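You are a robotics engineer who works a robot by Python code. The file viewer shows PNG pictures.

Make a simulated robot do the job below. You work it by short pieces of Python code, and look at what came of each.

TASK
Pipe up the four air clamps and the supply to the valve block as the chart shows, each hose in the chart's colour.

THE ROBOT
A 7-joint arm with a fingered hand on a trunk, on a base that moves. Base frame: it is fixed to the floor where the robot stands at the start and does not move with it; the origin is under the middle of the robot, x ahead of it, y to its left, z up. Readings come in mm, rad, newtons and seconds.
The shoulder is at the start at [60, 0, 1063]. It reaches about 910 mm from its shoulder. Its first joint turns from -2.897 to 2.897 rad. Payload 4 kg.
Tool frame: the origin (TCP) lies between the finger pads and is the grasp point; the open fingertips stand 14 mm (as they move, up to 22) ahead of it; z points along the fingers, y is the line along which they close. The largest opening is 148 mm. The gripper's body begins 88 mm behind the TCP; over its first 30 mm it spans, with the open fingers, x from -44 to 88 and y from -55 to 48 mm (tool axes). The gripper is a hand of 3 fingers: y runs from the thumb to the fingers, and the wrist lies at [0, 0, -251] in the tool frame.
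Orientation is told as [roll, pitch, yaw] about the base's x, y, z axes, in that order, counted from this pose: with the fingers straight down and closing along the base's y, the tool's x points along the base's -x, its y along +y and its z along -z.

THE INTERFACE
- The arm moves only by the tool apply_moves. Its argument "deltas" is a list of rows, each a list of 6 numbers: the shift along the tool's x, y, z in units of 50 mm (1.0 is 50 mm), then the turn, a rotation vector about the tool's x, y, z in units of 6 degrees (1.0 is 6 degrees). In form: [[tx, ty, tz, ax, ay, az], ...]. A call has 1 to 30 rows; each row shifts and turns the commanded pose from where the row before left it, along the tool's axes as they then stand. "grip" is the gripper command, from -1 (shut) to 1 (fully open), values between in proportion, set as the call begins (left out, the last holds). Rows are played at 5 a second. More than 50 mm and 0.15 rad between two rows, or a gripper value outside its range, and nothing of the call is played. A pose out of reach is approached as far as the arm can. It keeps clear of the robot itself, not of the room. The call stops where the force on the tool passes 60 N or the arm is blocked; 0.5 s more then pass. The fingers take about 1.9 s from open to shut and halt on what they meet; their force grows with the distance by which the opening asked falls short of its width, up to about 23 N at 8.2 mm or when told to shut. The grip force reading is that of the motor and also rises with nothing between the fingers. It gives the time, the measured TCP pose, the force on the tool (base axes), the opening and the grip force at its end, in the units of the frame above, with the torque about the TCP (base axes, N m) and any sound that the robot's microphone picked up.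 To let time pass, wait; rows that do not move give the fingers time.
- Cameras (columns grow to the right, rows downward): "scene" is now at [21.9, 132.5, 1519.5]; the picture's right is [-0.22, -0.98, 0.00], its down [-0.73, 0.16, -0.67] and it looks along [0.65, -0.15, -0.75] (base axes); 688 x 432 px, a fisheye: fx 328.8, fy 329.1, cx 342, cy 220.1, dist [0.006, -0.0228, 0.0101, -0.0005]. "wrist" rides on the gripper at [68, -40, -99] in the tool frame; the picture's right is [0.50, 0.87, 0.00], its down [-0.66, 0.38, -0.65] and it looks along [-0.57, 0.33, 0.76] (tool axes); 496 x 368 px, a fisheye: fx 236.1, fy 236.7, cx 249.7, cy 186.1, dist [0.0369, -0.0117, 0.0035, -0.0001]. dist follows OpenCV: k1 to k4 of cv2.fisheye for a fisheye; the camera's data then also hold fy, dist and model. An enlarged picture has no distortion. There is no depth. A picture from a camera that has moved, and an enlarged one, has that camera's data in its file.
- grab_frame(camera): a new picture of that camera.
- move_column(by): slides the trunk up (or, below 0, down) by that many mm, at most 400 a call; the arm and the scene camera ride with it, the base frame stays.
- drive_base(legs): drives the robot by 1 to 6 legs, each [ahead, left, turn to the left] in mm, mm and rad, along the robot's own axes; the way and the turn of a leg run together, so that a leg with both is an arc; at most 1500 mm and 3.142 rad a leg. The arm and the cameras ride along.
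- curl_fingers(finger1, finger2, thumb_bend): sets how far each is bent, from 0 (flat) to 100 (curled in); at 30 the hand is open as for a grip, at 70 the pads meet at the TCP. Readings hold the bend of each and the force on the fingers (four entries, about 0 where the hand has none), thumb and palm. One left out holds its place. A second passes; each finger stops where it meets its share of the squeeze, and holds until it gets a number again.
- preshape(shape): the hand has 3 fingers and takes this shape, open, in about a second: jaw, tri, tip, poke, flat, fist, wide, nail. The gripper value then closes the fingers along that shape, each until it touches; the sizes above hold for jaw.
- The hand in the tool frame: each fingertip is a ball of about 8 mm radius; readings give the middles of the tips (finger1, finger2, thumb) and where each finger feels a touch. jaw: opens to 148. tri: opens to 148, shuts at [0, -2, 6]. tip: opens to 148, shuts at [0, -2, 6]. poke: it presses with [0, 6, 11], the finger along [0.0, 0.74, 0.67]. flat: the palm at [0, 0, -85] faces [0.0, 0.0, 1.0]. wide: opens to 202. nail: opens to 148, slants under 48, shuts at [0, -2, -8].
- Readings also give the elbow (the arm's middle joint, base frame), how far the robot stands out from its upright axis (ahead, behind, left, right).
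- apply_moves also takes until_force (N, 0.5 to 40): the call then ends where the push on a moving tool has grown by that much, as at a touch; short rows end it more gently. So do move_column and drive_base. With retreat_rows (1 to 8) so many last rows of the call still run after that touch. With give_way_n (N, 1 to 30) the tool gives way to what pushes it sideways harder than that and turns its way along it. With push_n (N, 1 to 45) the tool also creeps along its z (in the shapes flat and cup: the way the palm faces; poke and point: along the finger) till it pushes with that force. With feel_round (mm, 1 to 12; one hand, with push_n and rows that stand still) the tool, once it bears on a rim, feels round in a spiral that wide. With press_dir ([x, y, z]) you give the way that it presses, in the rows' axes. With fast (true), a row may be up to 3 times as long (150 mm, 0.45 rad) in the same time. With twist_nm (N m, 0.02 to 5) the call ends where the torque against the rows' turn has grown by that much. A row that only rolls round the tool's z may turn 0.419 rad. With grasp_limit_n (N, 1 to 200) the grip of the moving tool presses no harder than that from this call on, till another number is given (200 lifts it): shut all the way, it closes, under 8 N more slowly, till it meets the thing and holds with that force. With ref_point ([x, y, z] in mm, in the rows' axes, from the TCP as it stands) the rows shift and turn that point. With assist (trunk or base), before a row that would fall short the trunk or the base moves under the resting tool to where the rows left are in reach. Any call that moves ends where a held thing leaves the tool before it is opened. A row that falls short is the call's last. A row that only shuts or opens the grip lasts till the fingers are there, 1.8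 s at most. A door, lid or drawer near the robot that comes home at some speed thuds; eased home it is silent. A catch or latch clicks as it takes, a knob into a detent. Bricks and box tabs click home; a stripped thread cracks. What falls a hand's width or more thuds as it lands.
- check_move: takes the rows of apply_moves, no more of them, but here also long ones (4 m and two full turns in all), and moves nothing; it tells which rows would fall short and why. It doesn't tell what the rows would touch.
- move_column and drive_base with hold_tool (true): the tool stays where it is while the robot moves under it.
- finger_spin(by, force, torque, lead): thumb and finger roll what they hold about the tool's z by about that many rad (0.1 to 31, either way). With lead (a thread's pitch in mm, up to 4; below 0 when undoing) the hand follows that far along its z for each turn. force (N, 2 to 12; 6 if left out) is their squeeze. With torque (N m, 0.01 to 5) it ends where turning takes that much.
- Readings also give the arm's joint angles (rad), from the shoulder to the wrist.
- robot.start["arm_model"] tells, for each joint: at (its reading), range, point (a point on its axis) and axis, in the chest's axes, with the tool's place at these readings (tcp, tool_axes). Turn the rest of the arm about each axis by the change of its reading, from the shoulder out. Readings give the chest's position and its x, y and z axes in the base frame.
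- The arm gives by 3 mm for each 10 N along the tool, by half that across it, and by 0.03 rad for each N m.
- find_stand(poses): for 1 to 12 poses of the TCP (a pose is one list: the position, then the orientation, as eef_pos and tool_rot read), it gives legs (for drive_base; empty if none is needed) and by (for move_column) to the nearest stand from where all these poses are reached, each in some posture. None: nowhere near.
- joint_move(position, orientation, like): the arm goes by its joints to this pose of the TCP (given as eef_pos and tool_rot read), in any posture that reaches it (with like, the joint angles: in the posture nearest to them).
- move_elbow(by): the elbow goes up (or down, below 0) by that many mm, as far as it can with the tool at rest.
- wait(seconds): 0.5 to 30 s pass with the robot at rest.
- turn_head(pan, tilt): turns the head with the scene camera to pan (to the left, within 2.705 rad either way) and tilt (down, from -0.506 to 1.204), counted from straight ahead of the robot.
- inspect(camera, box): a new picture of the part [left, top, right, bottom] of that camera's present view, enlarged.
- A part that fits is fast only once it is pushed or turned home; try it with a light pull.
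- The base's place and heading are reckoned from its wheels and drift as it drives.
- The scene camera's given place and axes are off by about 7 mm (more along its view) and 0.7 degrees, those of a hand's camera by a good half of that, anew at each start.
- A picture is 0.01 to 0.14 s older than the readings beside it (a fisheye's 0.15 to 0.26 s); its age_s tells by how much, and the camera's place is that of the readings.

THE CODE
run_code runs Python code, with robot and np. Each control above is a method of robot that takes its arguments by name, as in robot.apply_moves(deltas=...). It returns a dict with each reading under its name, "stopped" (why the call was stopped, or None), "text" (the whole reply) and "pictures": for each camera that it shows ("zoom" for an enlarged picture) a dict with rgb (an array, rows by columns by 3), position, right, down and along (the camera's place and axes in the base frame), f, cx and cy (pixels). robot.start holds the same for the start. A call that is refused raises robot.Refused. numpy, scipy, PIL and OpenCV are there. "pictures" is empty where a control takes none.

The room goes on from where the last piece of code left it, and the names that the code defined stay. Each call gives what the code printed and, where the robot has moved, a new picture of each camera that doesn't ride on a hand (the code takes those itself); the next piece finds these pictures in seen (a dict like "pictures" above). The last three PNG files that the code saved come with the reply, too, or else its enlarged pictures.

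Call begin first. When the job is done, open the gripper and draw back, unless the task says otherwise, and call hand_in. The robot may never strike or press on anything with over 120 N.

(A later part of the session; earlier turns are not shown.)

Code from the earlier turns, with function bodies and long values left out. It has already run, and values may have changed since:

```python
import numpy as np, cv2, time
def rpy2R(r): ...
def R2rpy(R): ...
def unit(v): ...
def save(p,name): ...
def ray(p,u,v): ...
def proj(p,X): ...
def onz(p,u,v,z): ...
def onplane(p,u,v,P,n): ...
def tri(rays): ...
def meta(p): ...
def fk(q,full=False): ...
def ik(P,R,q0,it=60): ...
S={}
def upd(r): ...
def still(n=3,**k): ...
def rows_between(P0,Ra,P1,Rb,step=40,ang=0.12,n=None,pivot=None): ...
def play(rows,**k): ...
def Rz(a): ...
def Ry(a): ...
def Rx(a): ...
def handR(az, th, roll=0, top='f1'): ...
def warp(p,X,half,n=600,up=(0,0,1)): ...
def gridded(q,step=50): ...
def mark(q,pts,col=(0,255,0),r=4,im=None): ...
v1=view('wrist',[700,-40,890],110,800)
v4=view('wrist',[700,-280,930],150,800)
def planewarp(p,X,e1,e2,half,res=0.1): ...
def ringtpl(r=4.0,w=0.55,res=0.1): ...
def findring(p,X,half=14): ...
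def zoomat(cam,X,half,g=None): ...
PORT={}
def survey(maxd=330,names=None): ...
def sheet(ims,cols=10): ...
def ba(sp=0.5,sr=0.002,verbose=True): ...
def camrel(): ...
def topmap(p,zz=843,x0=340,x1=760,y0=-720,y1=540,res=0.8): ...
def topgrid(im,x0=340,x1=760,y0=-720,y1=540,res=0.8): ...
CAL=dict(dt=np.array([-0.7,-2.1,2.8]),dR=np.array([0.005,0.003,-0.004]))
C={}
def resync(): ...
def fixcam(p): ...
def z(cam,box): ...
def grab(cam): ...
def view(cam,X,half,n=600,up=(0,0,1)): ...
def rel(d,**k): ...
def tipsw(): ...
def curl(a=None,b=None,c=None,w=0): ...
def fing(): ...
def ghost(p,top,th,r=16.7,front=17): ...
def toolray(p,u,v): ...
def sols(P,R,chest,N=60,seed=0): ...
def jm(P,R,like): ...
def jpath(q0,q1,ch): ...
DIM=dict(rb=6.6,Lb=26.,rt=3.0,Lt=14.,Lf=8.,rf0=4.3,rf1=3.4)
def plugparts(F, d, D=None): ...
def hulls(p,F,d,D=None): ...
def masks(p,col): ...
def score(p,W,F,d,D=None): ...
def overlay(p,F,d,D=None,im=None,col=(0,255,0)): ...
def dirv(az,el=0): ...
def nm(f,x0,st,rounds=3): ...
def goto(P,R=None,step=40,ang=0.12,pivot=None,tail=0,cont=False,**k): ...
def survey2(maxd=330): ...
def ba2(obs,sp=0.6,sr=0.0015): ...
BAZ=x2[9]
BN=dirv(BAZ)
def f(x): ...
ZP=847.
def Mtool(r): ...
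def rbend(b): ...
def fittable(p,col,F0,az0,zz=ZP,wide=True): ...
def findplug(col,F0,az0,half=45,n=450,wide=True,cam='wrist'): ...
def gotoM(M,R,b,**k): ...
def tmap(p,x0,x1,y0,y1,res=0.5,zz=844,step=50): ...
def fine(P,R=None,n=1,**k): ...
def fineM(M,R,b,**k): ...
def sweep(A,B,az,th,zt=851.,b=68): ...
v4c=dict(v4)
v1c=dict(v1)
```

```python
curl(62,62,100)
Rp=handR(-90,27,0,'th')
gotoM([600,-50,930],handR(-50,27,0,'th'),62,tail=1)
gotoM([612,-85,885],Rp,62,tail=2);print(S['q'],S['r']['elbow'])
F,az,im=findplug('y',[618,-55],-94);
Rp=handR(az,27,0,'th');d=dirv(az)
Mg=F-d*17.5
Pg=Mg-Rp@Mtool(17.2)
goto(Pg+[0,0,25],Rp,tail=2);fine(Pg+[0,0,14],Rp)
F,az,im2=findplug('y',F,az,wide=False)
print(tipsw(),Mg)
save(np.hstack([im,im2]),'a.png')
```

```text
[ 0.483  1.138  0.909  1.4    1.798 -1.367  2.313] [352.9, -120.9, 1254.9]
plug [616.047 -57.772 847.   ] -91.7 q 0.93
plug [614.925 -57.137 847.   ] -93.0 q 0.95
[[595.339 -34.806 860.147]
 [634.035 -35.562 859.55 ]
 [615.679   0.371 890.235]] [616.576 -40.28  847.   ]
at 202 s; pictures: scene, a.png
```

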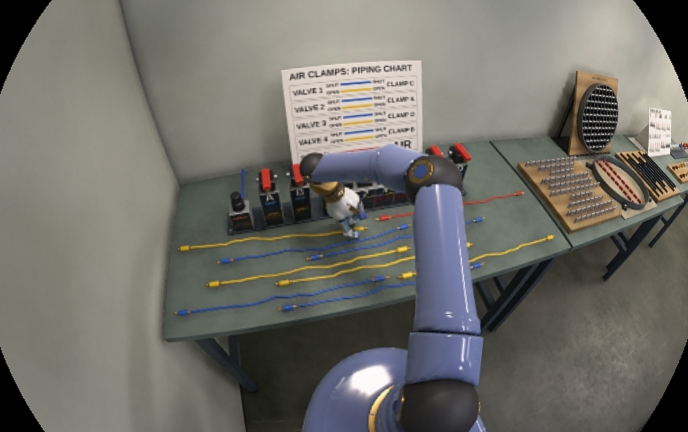

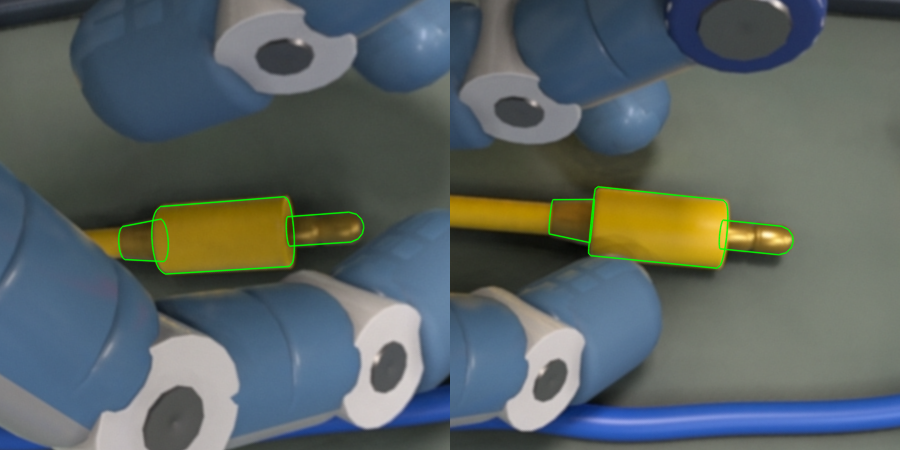

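```python
Rp=handR(az,27,0,'th');d=dirv(az);Mg=F-d*17.5;Pg=Mg-Rp@Mtool(17.2)
fine(Pg+[0,0,10],Rp)
r=rel([0,0,-12],step=1.0,until_force=1.5);print(tipsw()[:2],S['F']);fing()
rel([0,0,0.5],cont=True)
for b in (63.5,65,67,70):
    r=curl(b,b,None);fing();print(r['text'].split('time:')[0],r.get('touch'))
print(tipsw()[:2])
v=view('wrist',F-10*d,40,600,up=(1,0,0));save(v,'a.png')
```

```text
STOPPED: stopped in row 7: the force on the tool changed by as much as was asked; the commanded pose now lies on the row's line, as far along as the tool got
[[596.12  -35.514 850.552]
 [635.307 -38.832 850.712]] [-0.5  0.4  0.5]
bend [62.0, 62.0, 100.0] ff [0.1, 0.5, 0.0, 0.1, 0.0, 0.0] tips [[18.9, 12.5, 5.2], [-20.4, 11.1, 5.7], [0.6, 28.7, -37.5]] w 35.5 gf 0.5 F [-0.5, 0.4, 0.5]
bend [63.0, 63.0, 100.0] ff [0.1, 0.0, 0.1, 0.0, 0.0, 0.0] tips [[18.3, 10.1, 6.2], [-18.1, 11.5, 6.5], [0.6, 28.7, -37.5]] w 36.6 gf 0.1 F [0.2, 0.0, -0.4]
 None
bend [65.0, 65.0, 100.0] ff [0.1, 0.0, 0.1, 0.0, 0.0, 0.0] tips [[15.1, 8.5, 5.6], [-15.5, 8.8, 5.6], [0.6, 28.7, -37.5]] w 35.8 gf 0.1 F [1.1, 0.5, 0.3]
 None
bend [67.0, 67.0, 100.0] ff [2.9, 2.8, 0.0, 0.0, 0.1, 0.0] tips [[12.8, 6.3, 5.0], [-12.0, 5.9, 5.8], [0.6, 28.7, -37.5]] w 35.9 gf 3.1 F [-0.8, 0.9, -0.4]
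 [[7.1, 6.9, 8.1], [-5.9, 7.2, 8.7], None]
bend [65.0, 70.0, 100.0] ff [6.0, 6.6, 0.0, 0.0, 0.0, 0.1] tips [[15.4, 5.8, 8.9], [-7.5, 3.1, 6.5], [-0.1, 28.1, -39.6]] w 40.1 gf 6.1 F [0.8, 1.3, 4.5]
 [[8.3, 6.0, 11.0], [-3.1, 5.5, 10.9], None]
[[598.568 -42.701 851.632]
 [621.381 -45.075 855.002]]
at 210 s; pictures: scene, a.png
```

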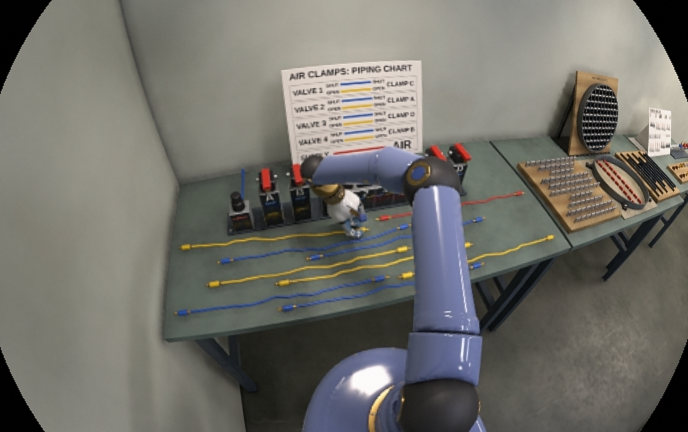

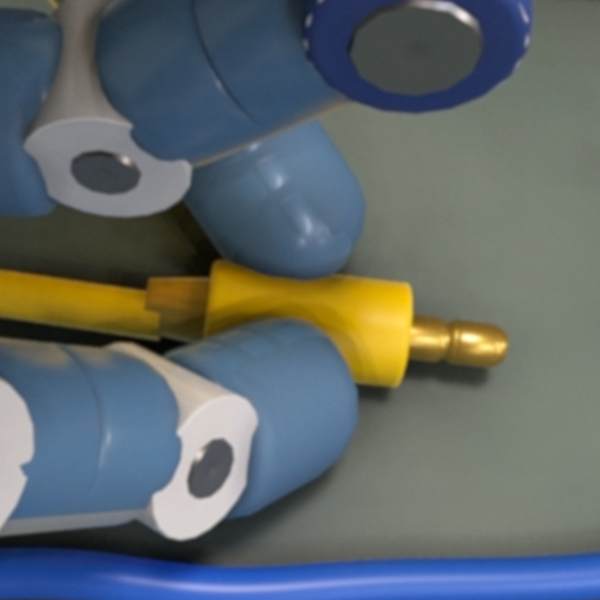

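```python
curl(63.5,63.5,None);fing()
F,az,im=findplug('y',F,az,wide=False)
Rp=handR(az,27,0,'th');d=dirv(az);Mg=F-d*17.5;Pg=Mg-Rp@Mtool(15.5)
Pg[2]=C['P'][2];fine(Pg,Rp);print(tipsw()[:2],Mg)
def mf(n=4):
    r=still(n);return np.array(r['mean force'])
for i in range(8):
    rel([0,0,-0.8]);f=mf();print(i,f,S['r']['finger forces'][:2],tipsw()[:2,2],S['r'].get('touch'))
    if f[2]>1.5:break
```

```text
bend [67.0, 63.0, 100.0] ff [0.2, 0.2, 0.0, 0.1, 0.0, 0.1] tips [[11.3, 5.2, 8.2], [-16.7, 9.0, 6.7], [0.0, 27.8, -37.7]] w 38.0 gf 0.1 F [-0.3, -0.1, -0.6]
plug [615.214 -60.781 847.   ] -94.7 q 0.83
[[597.957 -38.823 851.725]
 [634.903 -40.981 850.686]] [616.637 -43.338 847.   ]
0 [ 0.06 -0.02  0.1 ] [0.0, 0.0] [851.625 850.586] None
1 [0.   0.15 0.22] [0.1, 0.1] [850.825 849.786] None
2 [0.09 0.07 0.2 ] [0.0, 0.1] [850.609 849.486] None
3 [-0.08  0.35  3.87] [1.4, 2.6] [849.497 849.499] [[16.2, 15.9, 13.7], [-15.4, 12.8, 15.0], None]
at 218 s; pictures: scene, 451_zoom.png
```

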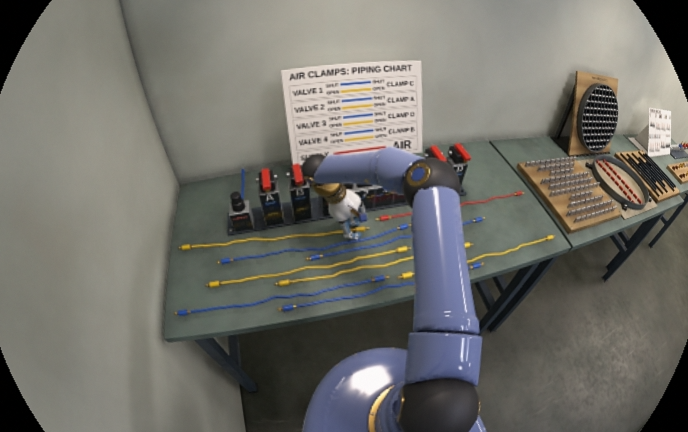

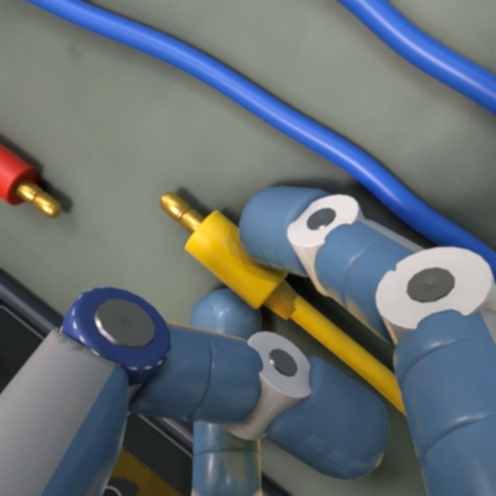

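```python
curl(65,65);fing();rel([0,0,-0.5]);print(mf())
for b in (66,67,68,69):
    r=curl(b,b,None);fing();print(r.get('touch'),r['mean force'])
print(tipsw()[:2])
v=view('wrist',F-10*d,40,500,up=(1,0,0));save(v,'a.png')
```

```text
bend [65.0, 63.0, 100.0] ff [0.8, 2.4, 0.1, 0.1, 0.0, 0.1] tips [[14.5, 12.7, 4.6], [-17.7, 10.7, 5.3], [0.0, 27.8, -37.7]] w 33.0 gf 1.3 F [1.3, 0.7, 3.5]
STOPPED: stopped in row 1: the held thing left the tool; the commanded pose is now the measured one
[-0.11 -0.13  0.82]
bend [66.0, 66.0, 100.0] ff [1.7, 2.1, 0.1, 0.0, 0.0, 0.0] tips [[13.5, 8.0, 6.2], [-13.4, 6.8, 5.3], [0.0, 27.8, -37.7]] w 35.6 gf 2.0 F [-0.1, -0.8, 0.3]
[[7.1, 7.8, 6.5], [-6.8, 8.5, 9.1], None] [0.16, -0.03, 0.45]
bend [66.0, 66.0, 100.0] ff [4.9, 5.4, 0.1, 0.0, 0.1, 0.1] tips [[11.9, 4.7, 8.4], [-11.4, 5.0, 7.6], [0.0, 27.8, -37.7]] w 37.7 gf 4.8 F [1.3, 0.9, 2.4]
[[6.6, 6.1, 9.4], [-7.4, 5.6, 8.5], None] [-0.06, 0.44, 0.84]
bend [66.0, 67.0, 100.0] ff [2.6, 2.3, 0.0, 0.1, 0.0, 0.1] tips [[12.8, 5.4, 8.4], [-13.4, 3.9, 7.0], [0.4, 27.9, -39.9]] w 38.3 gf 2.4 F [-0.5, 1.4, 1.8]
[[6.2, 5.8, 8.5], [-6.7, 4.4, 9.3], None] [0.19, 0.03, 1.94]
bend [66.0, 67.0, 100.0] ff [12.0, 12.0, 0.1, 0.0, 0.0, 0.0] tips [[12.1, 8.9, 7.2], [-9.8, 6.3, 8.0], [-0.2, 26.8, -41.9]] w 38.4 gf 12.5 F [-0.6, -1.5, 5.6]
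[[6.9, 8.4, 8.9], [-5.9, 7.4, 7.6], None] [-0.21, -0.78, 2.35]
[[604.124 -41.654 849.047]
 [625.74  -46.077 849.528]]
at 226 s; pictures: scene, a.png
```

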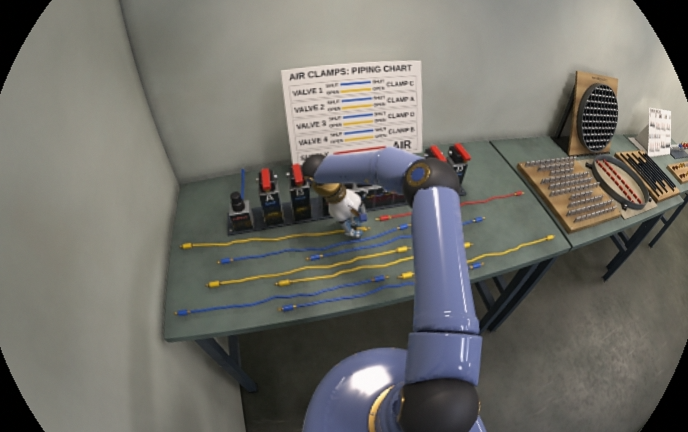

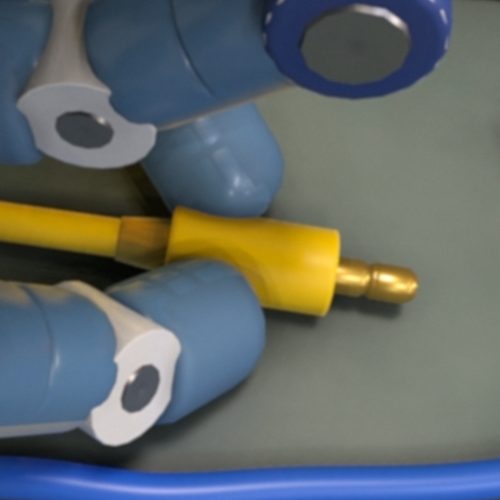

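```python
def toolcam(p):
    q=dict(p);R=p['R'];q['position']=R.T@(p['position']-p['P'])
    for k in('right','down','along'):q[k]=R.T@p[k]
    return q
def dtool(th,yaw=0):
    t,y=np.radians([th,yaw]);return np.array([np.sin(y),-np.cos(t)*np.cos(y),np.sin(t)*np.cos(y)])
def inhand(col,th0,n=450,half=36,lat=None,show=True):
    tp=np.array(S['r']['fingertips']);M=(tp[0]+tp[1])/2
    d0=dtool(th0);v=view('wrist',S['P']+S['R']@(M+d0*8),half,n,up=S['R']@np.cross([1,0,0],d0)*-1)
    t=toolcam(v);W=masks(v,col)[0]
    def par(x): d=dtool(x[3],x[4]);return x[:3]+d*17.5,d
    sc=(n/2/half)**2
    def f(x): return -score(t,W,*par(x))/sc+0.5*((x[0]-M[0])/1.0)**2+0.5*(x[4]/6)**2
    c=[(f(np.r_[M+[0,j,1.5],th0+a,0]),j,a) for a in range(-40,41,10) for j in(-3,0,3)];_,j,a=min(c)
    x,s=nm(f,np.r_[M+[0,j,1.5],th0+a,0],[1,1,1,4,4],4);Ft,d=par(x)
    q=score(t,W,Ft,d)/score(t,np.ones_like(W),Ft,d)
    print('inhand: M',M,'axis pt',x[:3],'th %.1f yaw %.1f'%(x[3],x[4]),'grip behind front %.1f'%((Ft-M)@d),'tip',Ft+d*DIM['Lt'],'q %.2f'%q)
    return Ft,d,overlay(t,Ft,d)
still(3);fing();a=inhand('y',27)
rel([0,0,10],step=3,tail=2);fing();b=inhand('y',27)
rel([0,0,30],step=6,tail=3);fing();c=inhand('y',27)
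save(np.hstack([a[2],b[2],c[2]]),'a.png')
save(view('scene',S['P'],70,500),'b.png')
```

```text
bend [66.0, 67.0, 100.0] ff [11.9, 11.8, 0.0, 0.0, 0.0, 0.1] tips [[12.1, 8.9, 7.2], [-9.8, 6.3, 8.0], [-0.2, 26.8, -41.9]] w 38.5 gf 11.7 F [0.1, -2.7, 4.4]
inhand: M [1.15 7.6  7.6 ] axis pt [ 1.975  6.936 10.025] th 29.0 yaw 1.3 grip behind front 19.3 tip [  2.704 -21.04   25.543] q 0.71
bend [65.0, 67.0, 100.0] ff [10.9, 10.8, 0.1, 0.1, 0.1, 0.1] tips [[12.3, 10.9, 7.4], [-9.4, 8.3, 6.8], [-0.2, 26.8, -41.9]] w 37.8 gf 10.8 F [0.2, 0.3, -0.1]
inhand: M [1.45 9.6  7.1 ] axis pt [2.613 9.691 9.578] th 33.4 yaw 0.2 grip behind front 18.8 tip [  2.732 -17.028  27.187] q 0.67
bend [65.0, 67.0, 100.0] ff [10.9, 10.8, 0.0, 0.0, 0.0, 0.0] tips [[12.3, 10.9, 7.4], [-9.4, 8.3, 6.8], [-0.2, 26.8, -41.9]] w 37.6 gf 11.4 F [-0.1, 0.2, 0.2]
inhand: M [1.45 9.6  7.1 ] axis pt [ 1.791 10.435 11.078] th 30.1 yaw 1.2 grip behind front 18.8 tip [  2.484 -17.247  27.116] q 0.69
at 230 s; pictures: scene, a.png, b.png
```

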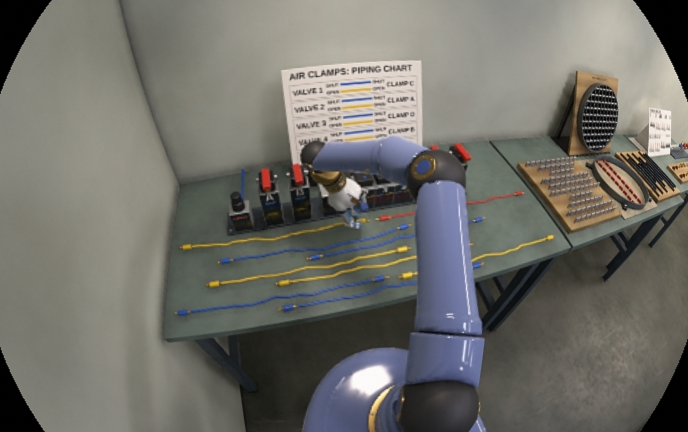

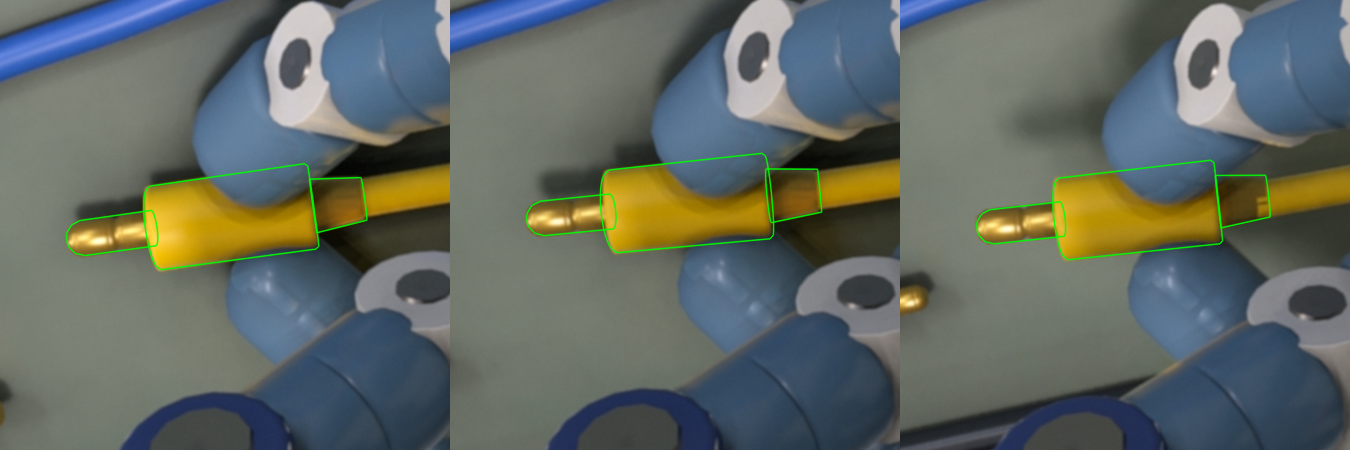

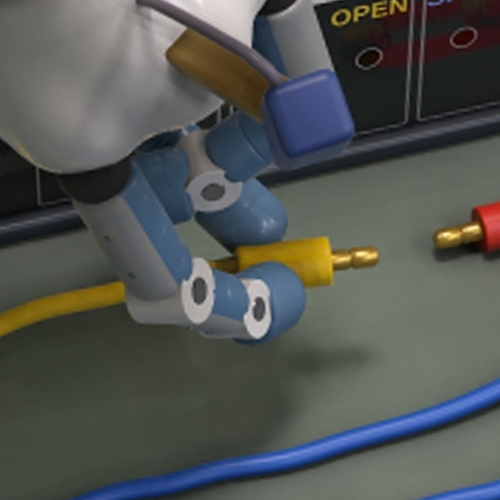

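```python
lib7=r'''
def handsph(b=66.):
    r=rbend(b);s=[]
    def chain(pts,rs,n=3):
        for (a,ra),(c,rc) in zip(zip(pts,rs),zip(pts[1:],rs[1:])):
            for t in np.linspace(0,1,n+1): s.append(np.r_[np.array(a)*(1-t)+np.array(c)*t,ra*(1-t)+rc*t])
    for sg in(1,-1):
        e=np.array([0.866*sg,0.5,0]);Z=np.array([0,0,1.])
        chain([e*r+6*Z,e*(r+15)-5*Z,e*(45+(r-15)*0.7)-37*Z,e*40-88*Z],[8.5,9.5,11.5,12])
    chain([[0,28,-38],[0,7,-25],[0,-26,-35],[0,-40,-88]],[9,10,12,12.5])
    s.append([73,-42,-105,17]);s.append([45,-26,-112,15])
    for a in np.radians([30,150,270]): s.append([30*np.cos(a),30*np.sin(a),-105,19])
    for zz,rr in((-115,40),(-145,42),(-175,42),(-205,42),(-235,46),(-255,50)): s.append([0,0,zz,rr])
    return np.array(s)
def boxes():
    # board frame: x from the port face, y from AIR port, z absolute
    B={'block':(0,75,-267,22,840,935),'sol':(6,60,-250,-22,935,965),'plate':(-6,90,-470,310,840,848),'sup':(0,55,238,292,840,925),'knob':(10,46,247,283,925,975)}
    for n,y in(('A',170),('B',85),('C',-325),('D',-410)):
        B['cl'+n]=(0,55,y-26,y+26,840,980);B['hd'+n]=(3,50,y-30,y+30,980,1020);B['han'+n]=(-28,40,y-10,y+10,1015,1030);B['pad'+n]=(-23,-10,y-7,y+7,1000,1016)
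    return B
def clear(P,R,b=66.,top=3,table=True):
    s=handsph(b);W=np.array(P)+s[:,:3]@R.T;L=(W-PORT['AIR']*[1,1,0])@Rz(BAZ);out=[]
    for n,(x0,x1,y0,y1,z0,z1) in boxes().items():
        dd=np.maximum(np.maximum([x0,y0,z0]-L,L-[x1,y1,z1]),0);dist=np.linalg.norm(dd,axis=1)-s[:,3];i=dist.argmin()
        out.append((round(float(dist[i]),1),n,tuple(s[i,:3].round().astype(int).tolist())))
    if table:
        dist=W[:,2]-s[:,3]-840;i=dist.argmin();out.append((round(float(dist[i]),1),'table',tuple(s[i,:3].round().astype(int).tolist())))
    dist=525-W[:,1]-s[:,3];i=dist.argmin();out.append((round(float(dist[i]),1),'wall',tuple(s[i,:3].round().astype(int).tolist())))
    return sorted(out)[:top]
'''
open('lib7.py','w').write(lib7); exec(lib7)
for n in ('4O','CS','CO','BS','AIR'):
  for th in (30,36,42,48):
    for roll in (0,-35):
        R=handR(BAZ,th,roll,'th');M=PORT[n]-BN*18.5
        print(n,th,roll,clear(M-R@np.array([0,9,9]),R,top=2))
```

```text
4O 30 0 [(-8.3, 'hanC', (73, -42, -105)), (-7.3, 'padC', (73, -42, -105))]
4O 30 -35 [(-1.8, 'block', (0, -26, -35)), (5.4, 'sol', (0, -26, -35))]
4O 36 0 [(2.1, 'hanC', (73, -42, -105)), (4.6, 'block', (0, -26, -35))]
4O 36 -35 [(4.0, 'block', (0, -26, -35)), (10.9, 'sol', (0, -26, -35))]
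4O 42 0 [(10.3, 'block', (0, -26, -35)), (14.8, 'hanC', (73, -42, -105))]
4O 42 -35 [(9.9, 'block', (0, -26, -35)), (16.6, 'sol', (0, -26, -35))]
4O 48 0 [(11.4, 'block', (13, 8, 6)), (21.8, 'sol', (0, -26, -35))]
4O 48 -35 [(11.4, 'block', (13, 8, 6)), (22.3, 'table', (-26, 15, -5))]
CS 30 0 [(-12.3, 'padC', (0, -35, -70)), (-11.2, 'hanC', (0, -35, -70))]
CS 30 -35 [(-0.2, 'clC', (0, -26, -35)), (5.6, 'hdC', (0, -26, -35))]
CS 36 0 [(-10.1, 'hanC', (0, -35, -70)), (-8.3, 'padC', (0, -31, -53))]
CS 36 -35 [(5.2, 'clC', (0, -26, -35)), (10.1, 'hdC', (0, -26, -35))]
CS 42 0 [(-3.5, 'padC', (0, -31, -53)), (-1.2, 'hanC', (0, -35, -70))]
CS 42 -35 [(10.8, 'clC', (0, -26, -35)), (15.4, 'hdC', (0, -26, -35))]
CS 48 0 [(3.9, 'padC', (0, -31, -53)), (8.3, 'hanC', (0, -35, -70))]
CS 48 -35 [(11.4, 'clC', (13, 8, 6)), (20.9, 'hdC', (0, -26, -35))]
CO 30 0 [(-7.3, 'padD', (73, -42, -105)), (-3.6, 'hanD', (73, -42, -105))]
CO 30 -35 [(-13.4, 'hanC', (73, -42, -105)), (-6.0, 'padC', (73, -42, -105))]
CO 36 0 [(4.0, 'clC', (0, -26, -35)), (4.8, 'padD', (73, -42, -105))]
CO 36 -35 [(-0.7, 'hanC', (73, -42, -105)), (4.9, 'padC', (73, -42, -105))]
CO 42 0 [(9.9, 'clC', (0, -26, -35)), (17.0, 'padC', (0, -40, -88))]
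CO 42 -35 [(10.8, 'clC', (0, -26, -35)), (11.9, 'hanC', (73, -42, -105))]
CO 48 0 [(11.4, 'clC', (13, 8, 6)), (27.2, 'plate', (13, 8, 6))]
CO 48 -35 [(11.4, 'clC', (13, 8, 6)), (17.3, 'table', (-26, 15, -5))]
BS 30 0 [(-12.3, 'padB', (0, -35, -70)), (-11.2, 'hanB', (0, -35, -70))]
BS 30 -35 [(-3.5, 'hanA', (0, -30, -105)), (-0.2, 'clB', (0, -26, -35))]
BS 36 0 [(-10.1, 'hanB', (0, -35, -70)), (-8.3, 'padB', (0, -31, -53))]
BS 36 -35 [(3.6, 'hanA', (0, -40, -88)), (5.2, 'clB', (0, -26, -35))]
BS 42 0 [(-3.5, 'padB', (0, -31, -53)), (-1.2, 'hanB', (0, -35, -70))]
BS 42 -35 [(10.8, 'clB', (0, -26, -35)), (12.4, 'hanA', (0, -40, -88))]
BS 48 0 [(3.9, 'padB', (0, -31, -53)), (8.3, 'hanB', (0, -35, -70))]
BS 48 -35 [(11.4, 'clB', (13, 8, 6)), (20.9, 'hdB', (0, -26, -35))]
AIR 30 0 [(-1.2, 'block', (0, -26, -35)), (15.3, 'sol', (0, -26, -35))]
AIR 30 -35 [(2.2, 'block', (0, -26, -35)), (8.6, 'clB', (0, -35, -70))]
AIR 36 0 [(4.6, 'block', (0, -26, -35)), (19.1, 'sol', (0, -26, -35))]
AIR 36 -35 [(7.0, 'block', (0, -26, -35)), (16.2, 'clB', (0, -31, -53))]
AIR 42 0 [(10.3, 'block', (0, -26, -35)), (23.6, 'sol', (0, -26, -35))]
AIR 42 -35 [(11.0, 'block', (-13, 8, 6)), (22.6, 'clB', (0, -26, -35))]
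AIR 48 0 [(11.4, 'block', (13, 8, 6)), (28.3, 'sol', (0, -26, -35))]
AIR 48 -35 [(11.4, 'block', (13, 8, 6)), (22.3, 'table', (-26, 15, -5))]
at 230 s; pictures: none, as the robot has not moved
```

```python
Mt=np.array([1.5,10,9.5])
R=handR(-60,30,0,'th');M=np.array([632,-58,860.])
print(clear(M-R@Mt,R))
goto(M-R@Mt,R,step=8,ang=0.06,pivot=Mt,tail=2);fing()
r=rel([0,0,-16],step=1.2,until_force=2.5);print(tipsw()[:2],mf())
curl(63,63,w=0.5);fing()
rel([0,0,3],cont=True)
F,az,im=findplug('y',M+17*dirv(-65),-65);save(im,'a.png')
```

```text
[(15.7, 'table', (13, 8, 6)), (24.1, 'block', (-39, 23, -37)), (27.6, 'plate', (-26, 15, -5))]
bend [65.0, 67.0, 100.0] ff [10.7, 10.2, 0.1, 0.0, 0.0, 0.0] tips [[11.2, 11.3, 7.8], [-9.4, 8.3, 6.8], [-0.2, 26.8, -41.9]] w 37.2 gf 10.0 F [0.2, 0.0, 0.9]
STOPPED: stopped in row 10: the force on the tool changed by as much as was asked; the commanded pose now lies on the row's line, as far along as the tool got
[[622.382 -59.11  851.173]
 [641.257 -50.57  853.445]] [ 0.08 -0.57  1.6 ]
bend [62.0, 65.0, 100.0] ff [1.0, 0.2, 0.0, 0.1, 0.1, 0.0] tips [[16.0, 15.6, 6.6], [-12.5, 11.1, 7.1], [0.5, 28.1, -38.0]] w 34.4 gf 0.7 F [-0.2, 0.0, 1.0]
plug [636.989 -75.655 847.   ] -80.7 q 0.79
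at 239 s; pictures: scene, a.png
```

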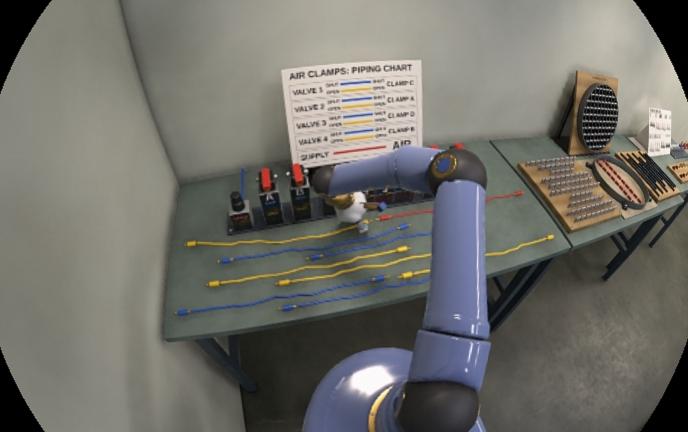

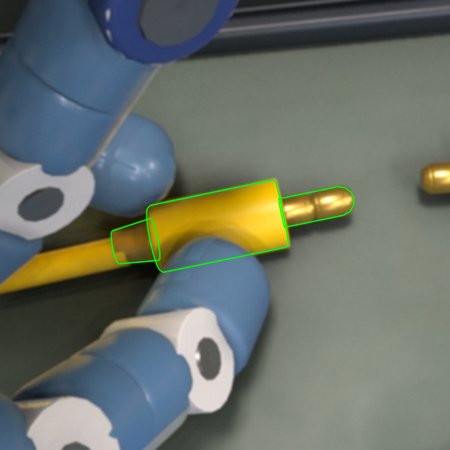

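```python
curl(62,62,w=0.5);rel([0,0,12],cont=True,tail=2)
F,az,im=findplug('y',F,az);save(im,'a.png')
for a in (az,az+4,az+8):
  for th in (38,41,44):
    R=handR(a,th,0,'th');M=F-17.5*dirv(az);M[2]=849.5
    print(round(a),th,clear(M-R@Mtool(15.5),R,b=62,table=False))
```

```text
plug [633.841 -76.201 847.   ] -81.0 q 0.7
-81 38 [(6.4, 'hanB', (0, 0, -235)), (6.5, 'block', (-44, 25, -37)), (9.8, 'plate', (-36, 21, -16))]
-81 41 [(3.9, 'hanB', (0, 0, -235)), (6.7, 'block', (-44, 25, -37)), (9.2, 'plate', (-36, 21, -16))]
-81 44 [(3.9, 'hanB', (0, 0, -255)), (6.8, 'block', (-44, 25, -37)), (8.7, 'plate', (-36, 21, -16))]
-77 38 [(9.8, 'block', (-44, 25, -37)), (11.6, 'plate', (-36, 21, -16)), (15.9, 'hanB', (0, 0, -235))]
-77 41 [(10.1, 'block', (-44, 25, -37)), (11.1, 'plate', (-36, 21, -16)), (14.5, 'hanB', (0, 0, -235))]
-77 44 [(10.3, 'block', (-44, 25, -37)), (10.6, 'plate', (-36, 21, -16)), (15.5, 'hanB', (0, 0, -235))]
-73 38 [(13.2, 'plate', (-33, 19, -5)), (13.3, 'block', (-44, 25, -37)), (25.6, 'hanB', (0, 0, -235))]
-73 41 [(13.1, 'plate', (-36, 21, -16)), (13.6, 'block', (-44, 25, -37)), (25.0, 'hanB', (0, 0, -235))]
-73 44 [(12.7, 'plate', (-36, 21, -16)), (13.9, 'block', (-44, 25, -37)), (26.5, 'hanB', (0, 0, -235))]
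at 241 s; pictures: scene, a.png
```

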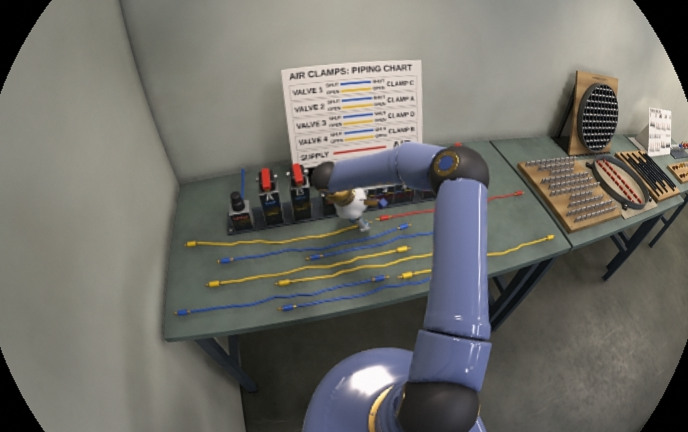

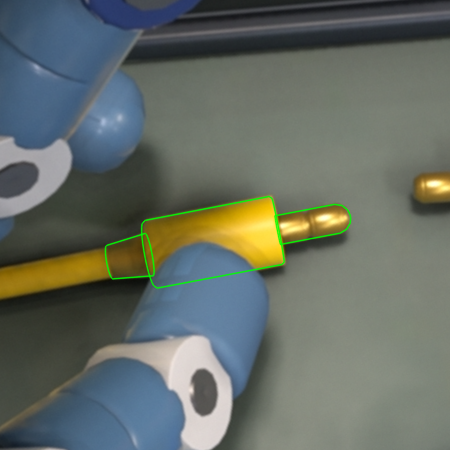

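```python
def touchdown(maxn=10,thr=0.8):
    for i in range(maxn):
        f=mf(3)
        if f[2]>thr:break
        rel([0,0,-0.7],cont=True)
    print('touch',i,f,S['r']['finger forces'][:2],tipsw()[:2,2]);return f
def pinch(col,F,az,th,daz=0,back=18.0,close=69):
    R=handR(az+daz,th,0,'th');M=F-back*dirv(az);M[2]=849.5;P=M-R@Mtool(15.5)
    print('clear',clear(P,R,b=62,table=False,top=2))
    goto(P+[0,0,16],R,step=15,ang=0.08,pivot=Mtool(22),tail=2,cont=True)
    F,az,im=findplug(col,F,az,wide=False)
    R=handR(az+daz,th,0,'th');M=F-back*dirv(az);M[2]=849.5;P=M-R@Mtool(15.5)
    rise=3.5*np.sin(np.radians(th))
    fine(P+[0,0,rise+8],R);fine(P+[0,0,rise+1.5],R,step=3,until_force=3)
    f=touchdown()
    curl(64.5,64.5);rel([0,0,-rise*0.85+f[2]/4.5-0.2],cont=True);print(mf(3),tipsw()[:2,2])
    curl(close,close,w=0.5);fing()
    return im
im=pinch('y',F,az,40,daz=4)
a=inhand('y',40)
rel([-3,-3,10],step=3,tail=1);rel([-10,-15,25],step=8,tail=2);fing();b=inhand('y',42)
save(np.hstack([im,a[2],b[2]]),'a.png')
```

```text
clear [(10.1, 'block', (-44, 25, -37)), (11.3, 'plate', (-36, 21, -16))]
plug [634.194 -77.004 847.   ] -81.2 q 0.84
touch 5 [-0.01  0.26  2.19] [2.1, 1.5] [850.399 849.758]
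[-0.02 -0.16  2.18] [850.162 850.214]
bend [66.0, 66.0, 100.0] ff [3.1, 2.7, 0.0, 0.0, 0.0, 0.0] tips [[13.4, 5.9, 7.7], [-13.0, 6.1, 7.6], [0.5, 28.1, -38.0]] w 38.2 gf 2.9 F [0.3, -0.6, 1.1]
inhand: M [0.2  6.   7.65] axis pt [ 0.823  7.21  10.54 ] th 41.0 yaw 6.1 grip behind front 18.5 tip [  4.227 -16.805  31.413] q 0.81
bend [65.0, 65.0, 100.0] ff [2.0, 2.0, 0.0, 0.0, 0.1, 0.0] tips [[12.3, 6.6, 8.2], [-12.9, 6.9, 7.9], [0.5, 28.1, -38.0]] w 38.0 gf 1.7 F [-0.7, 0.0, -0.3]
inhand: M [-0.3   6.75  8.05] axis pt [ 0.726  7.878 11.509] th 38.5 yaw 4.1 grip behind front 18.8 tip [  3.014 -17.106  31.373] q 0.80
at 257 s; pictures: scene, a.png
```

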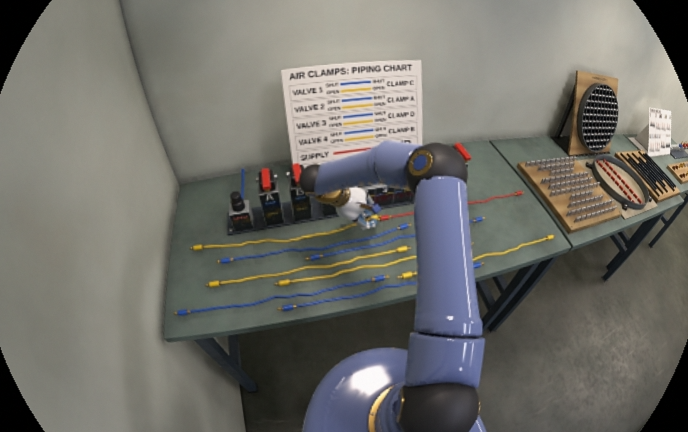

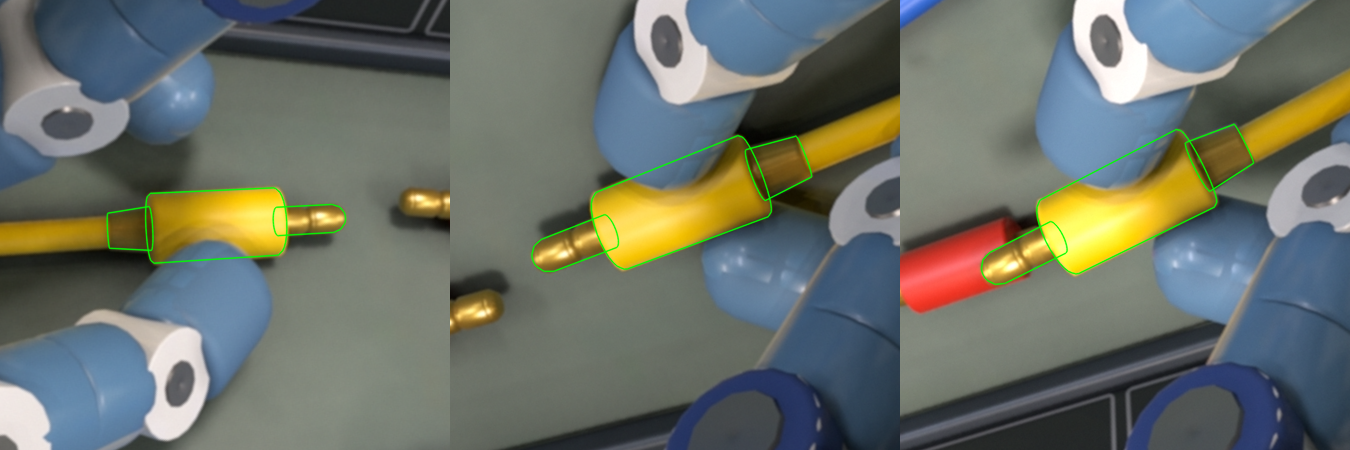

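```python
rel([0,0,-31],step=6,tail=1,until_force=2.5);print(tipsw()[:2],mf())
for b in (69,69,70,71):
    r=curl(b,b);print(b,end=' ');fing()
    r=still(5);print('   ',end=' ');fing();print(r.get('touch'))
    if min(r['finger forces'][:2])>8:break
a=inhand('y',42);save(a[2],'a.png')
```

```text
[[607.073 -84.512 851.276]
 [631.513 -78.356 851.313]] [-0.15 -0.26 -0.24]
69 bend [67.0, 67.0, 100.0] ff [11.1, 11.0, 0.1, 0.1, 0.0, 0.0] tips [[12.0, 5.3, 7.3], [-12.1, 4.6, 7.5], [0.5, 28.1, -38.0]] w 37.0 gf 11.0 F [-0.3, -0.4, -0.4]
    bend [67.0, 67.0, 100.0] ff [11.1, 11.1, 0.0, 0.0, 0.1, 0.0] tips [[12.0, 5.3, 7.3], [-12.1, 4.6, 7.5], [0.5, 28.1, -38.0]] w 37.0 gf 11.2 F [0.4, -0.8, 0.0]
[[7.0, 4.5, 8.3], [-7.2, 6.1, 7.8], None]
inhand: M [-0.05  4.95  7.4 ] axis pt [1.178 5.979 8.823] th 40.4 yaw 3.6 grip behind front 17.7 tip [  3.196 -18.35   29.511] q 0.71
at 262 s; pictures: scene, a.png
```

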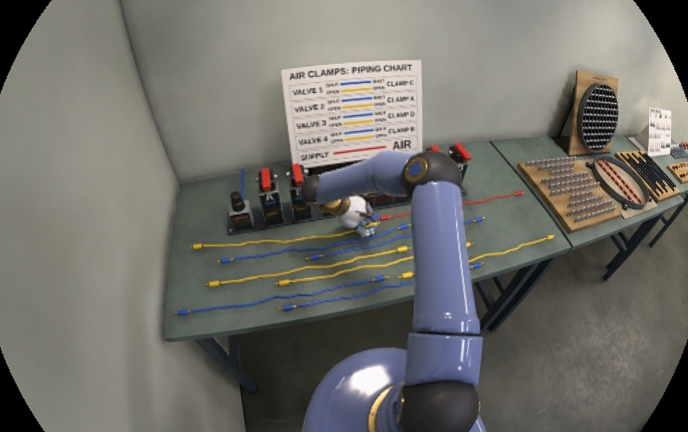

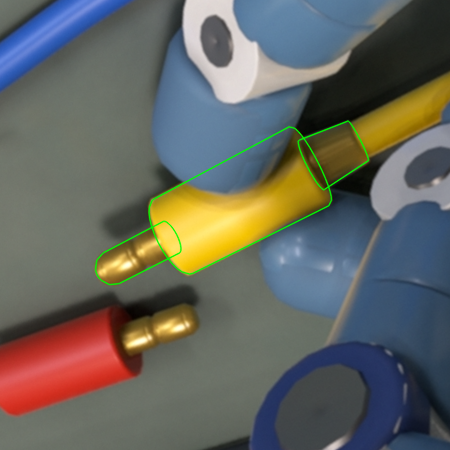

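```python
def frame_for(dt_,roll=0,az=None,el=0):
    # tool rotation that puts the tool-frame plug axis dt_ along the port axis
    a=unit(dt_);l=unit(np.array([-1.,0,0])-a*(a@np.array([-1.,0,0])));u=np.cross(a,l)
    return Rz(BAZ if az is None else az)@Ry(-el)@Rx(roll)@np.c_[a,l,u].T
Ft,dt_=a[0],a[1];tip=Ft+dt_*DIM['Lt']
Ri=frame_for(dt_,0);print(Ri,handR(BAZ,40.4,0,'th'))
rel([-10,-15,55],step=15)
way=[(np.array([625,-170,915.]),frame_for(dt_,0,az=-50)),(np.array([640,-215,905.]),frame_for(dt_,0,az=-15)),(PORT['4O']-BN*15,Ri)]
rows=[];P0,R0_=C['P'],C['R']
for T,R in way:
    rows+=rows_between(P0,R0_,T-R@tip,R,n=5,pivot=tip);P0,R0_=T-R@tip,R;print(clear(P0,R))
c=robot.check_move(deltas=rows);print(c['text'][:300])
for T,R in way:
    goto(T-R@tip,R,step=15,ang=0.08,pivot=tip,tail=1);print(S['q'],S['r']['finger forces'][:2],S['F'])
still(3)
a=inhand('y',41);save(np.hstack([a[2],view('wrist',PORT['4O']-BN*15,45,450)['rgb'],view('scene',PORT['4O']-BN*15,55,450)['rgb']]),'a.png')
```

```text
[[ 0.078 -0.759  0.646]
 [-0.997 -0.06   0.051]
 [ 0.    -0.648 -0.762]] [[ 0.015 -0.761  0.648]
 [-1.    -0.012  0.01 ]
 [ 0.    -0.648 -0.762]]
[(64.5, 'block', (-26, 15, -5)), (67.5, 'table', (13, 8, 6)), (72.0, 'sol', (-26, 15, -5))]
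[(57.5, 'table', (13, 8, 6)), (71.2, 'block', (-13, 8, 6)), (77.3, 'sol', (0, -26, -35))]
[(35.5, 'table', (13, 8, 6)), (36.5, 'hanC', (73, -42, -105)), (39.1, 'block', (0, -26, -35))]
every row is in reach
fingertips at the last pose, as now bent (base frame): [[642.0, -228.0, 886.0], [640.0, -204.0, 886.0], [595.0, -220.0, 906.0]]
[ 0.712  0.864  0.841  1.943  1.295 -0.955  2.103] [10.0, 10.8] [-0.5  0.1 -1.3]
STOPPED: stopped in row 9: the held thing left the tool; the commanded pose is now the measured one
[ 1.009  0.85   0.799  1.998  0.913 -0.443  1.791] [0.0, 0.0] [-0.5  0.7  0. ]
[0.913 0.913 0.56  1.742 0.86  0.028 1.538] [0.2, 0.0] [ 0.4 -0.4 -0.4]
inhand: M [0.8  5.35 6.1 ] axis pt [-1.321 23.478  5.744] th 112.7 yaw -12.7 grip behind front 24.5 tip [-8.355 35.503 34.553] q 0.44
at 270 s; pictures: scene, a.png
```

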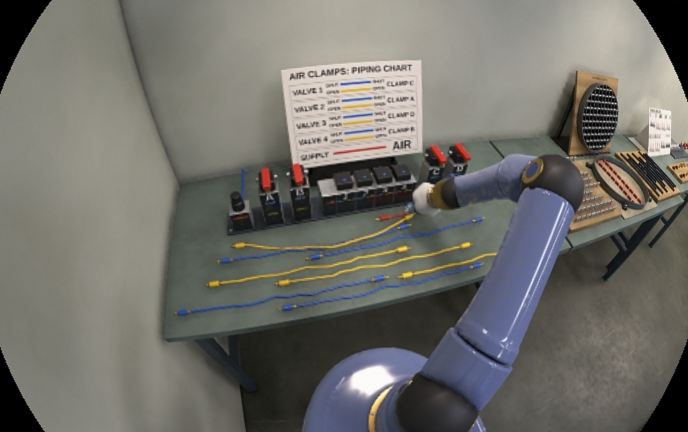

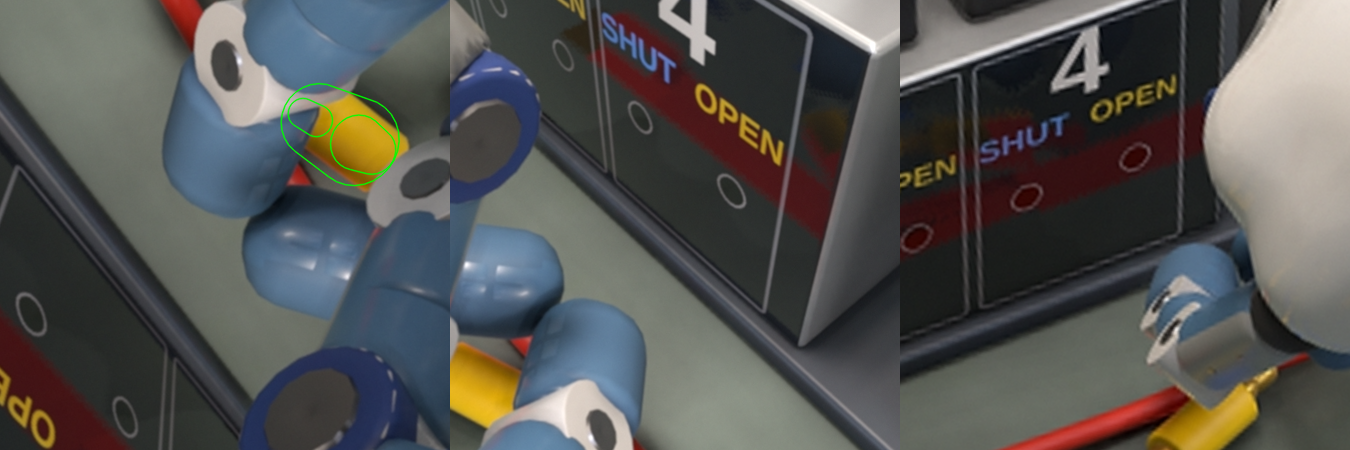

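```python
curl(62,62)
goto([590,-230,950],handR(-30,35,0,'th'),tail=2)
save(tmap(grab('wrist'),480,720,-380,0),'a.png')
save(tmap(z('scene',[200,130,440,330]),400,720,-300,400,res=0.7),'b.png')
```

```text
at 273 s; pictures: scene, a.png, b.png
```

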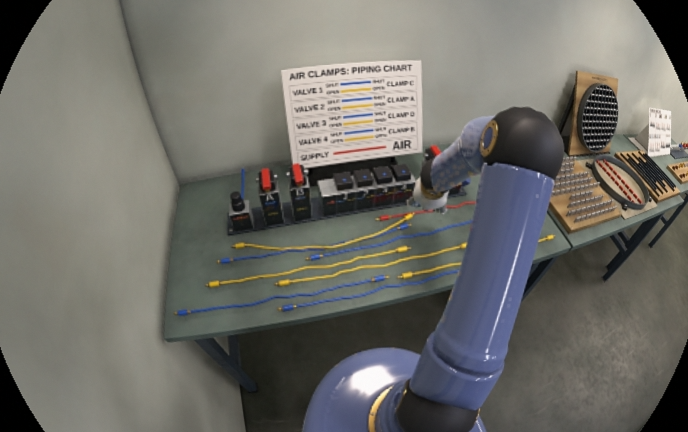

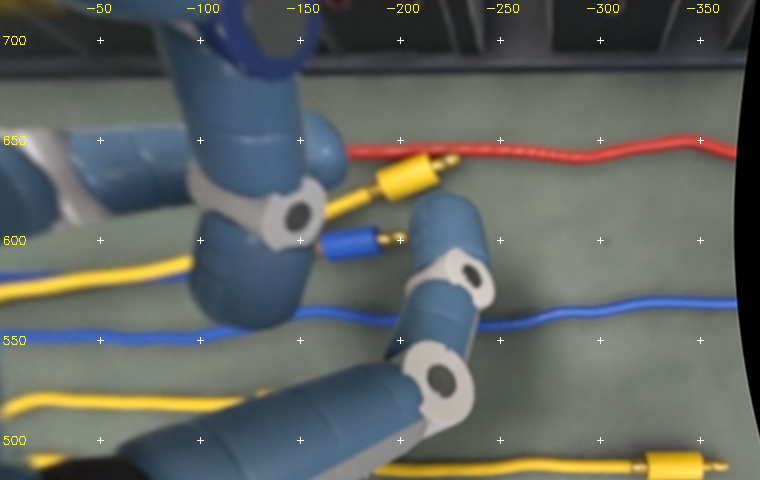

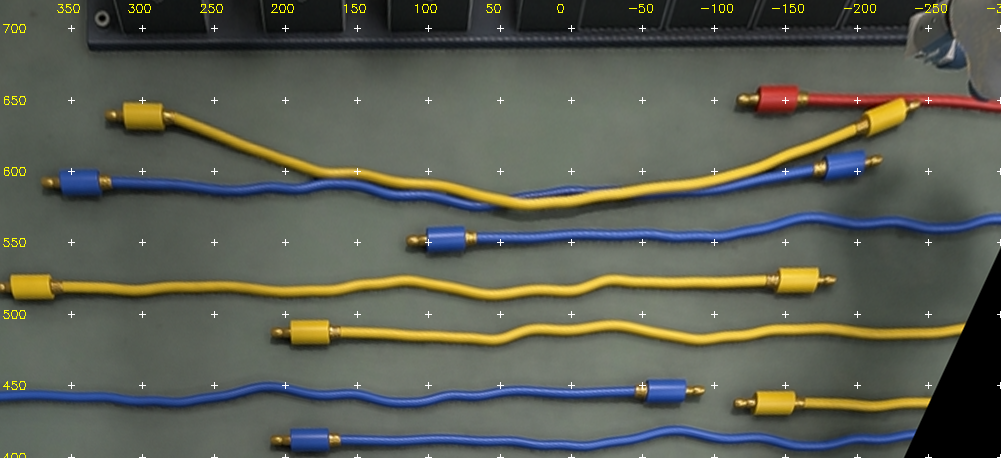

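```python
def squeeze(b=69,need=8,n=4):
    for i in range(n):
        r=curl(b,b)
        if min(r['finger forces'][:2])>need:break
    fing();print('touch',r.get('touch'))
def hover(col,F0,az0,th=40,h=38,ahead=22):
    R=handR(az0,th,0,'th');M=np.array([F0[0],F0[1],ZP+h])+dirv(az0)*(ahead-18)
    print('clear',clear(M-R@Mtool(22),R,b=62,top=1))
    gotoM(M,R,62,tail=2,cont=True,pivot=Mtool(22))
    return findplug(col,F0,az0)
F,az,im0=hover('b',[572,-440],-87)
im=pinch('b',F,az,42);squeeze()
ims=[inhand('b',42,n=300)[2]]
rel([0,0,10],step=3,tail=1)
for i in range(3):
    fing();ims.append(inhand('b',42,n=300)[2]);upd(robot.wait(seconds=5))
fing();ims.append(inhand('b',42,n=300)[2])
save(sheet(ims,5),'a.png')
```

```text
clear [(36.3, 'table', (20, 11, 6))]
plug [ 573.003 -440.736  847.   ] -86.3 q 0.57
clear [(56.9, 'hanC', (0, 0, -235)), (61.3, 'padC', (0, 0, -175))]
plug [ 572.012 -439.528  847.   ] -87.2 q 0.51
STOPPED: stopped in row 2: the held thing left the tool; the commanded pose is now the measured one
touch 5 [-1.09  0.57  2.95] [1.8, 0.0] [849.282 850.548]
[ 0.25 -0.03  2.25] [849.889 848.878]
bend [66.0, 66.0, 100.0] ff [3.0, 1.8, 0.1, 0.1, 0.0, 0.0] tips [[12.8, 6.0, 7.7], [-13.1, 7.1, 7.0], [-0.5, 27.6, -38.2]] w 38.2 gf 2.3 F [-0.5, 0.1, 0.9]
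bend [67.0, 66.0, 100.0] ff [9.9, 10.3, 0.1, 0.0, 0.0, 0.0] tips [[11.0, 5.1, 7.3], [-11.7, 5.9, 8.2], [-0.5, 27.6, -38.2]] w 37.0 gf 10.3 F [-0.1, 0.5, -0.3]
touch [[5.6, 5.9, 8.1], [-6.9, 6.0, 8.6], None]
inhand: M [-0.35  5.5   7.75] axis pt [-1.319  5.903 14.663] th 42.6 yaw 2.9 grip behind front 21.8 tip [  0.294 -17.604  36.315] q 0.57
bend [67.0, 66.0, 100.0] ff [9.9, 9.9, 0.0, 0.1, 0.1, 0.0] tips [[11.0, 5.1, 7.3], [-11.7, 5.9, 8.2], [-0.5, 27.6, -38.2]] w 36.9 gf 9.9 F [0.5, -0.3, -0.5]
inhand: M [-0.35  5.5   7.75] axis pt [-0.039  5.72  12.063] th 42.4 yaw 2.5 grip behind front 20.3 tip [  1.345 -17.875  33.635] q 0.54
bend [67.0, 66.0, 100.0] ff [9.9, 10.0, 0.1, 0.0, 0.0, 0.1] tips [[11.0, 5.1, 7.3], [-11.7, 5.9, 8.2], [-0.5, 27.6, -38.2]] w 36.9 gf 9.5 F [0.7, 0.3, 0.2]
inhand: M [-0.35  5.5   7.75] axis pt [-1.713  6.545 15.174] th 41.3 yaw 3.1 grip behind front 21.5 tip [  0.042 -17.47   36.251] q 0.58
bend [67.0, 66.0, 100.0] ff [10.0, 9.9, 0.0, 0.0, 0.0, 0.0] tips [[11.0, 5.1, 7.3], [-11.7, 5.9, 8.2], [-0.5, 27.6, -38.2]] w 36.9 gf 9.6 F [-0.6, 0.7, -0.7]
inhand: M [-0.35  5.5   7.75] axis pt [-1.574  6.345 14.935] th 42.0 yaw 2.8 grip behind front 21.6 tip [ -0.031 -17.402  36.329] q 0.58
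bend [67.0, 66.0, 100.0] ff [9.9, 10.0, 0.0, 0.0, 0.0, 0.0] tips [[11.0, 5.1, 7.3], [-11.7, 5.9, 8.2], [-0.5, 27.6, -38.2]] w 36.6 gf 9.7 F [0.4, -0.6, -0.6]
inhand: M [-0.35  5.5   7.75] axis pt [ 0.136  5.622 11.853] th 42.8 yaw 2.1 grip behind front 20.2 tip [  1.306 -17.829  33.595] q 0.54
at 308 s; pictures: scene, a.png
```

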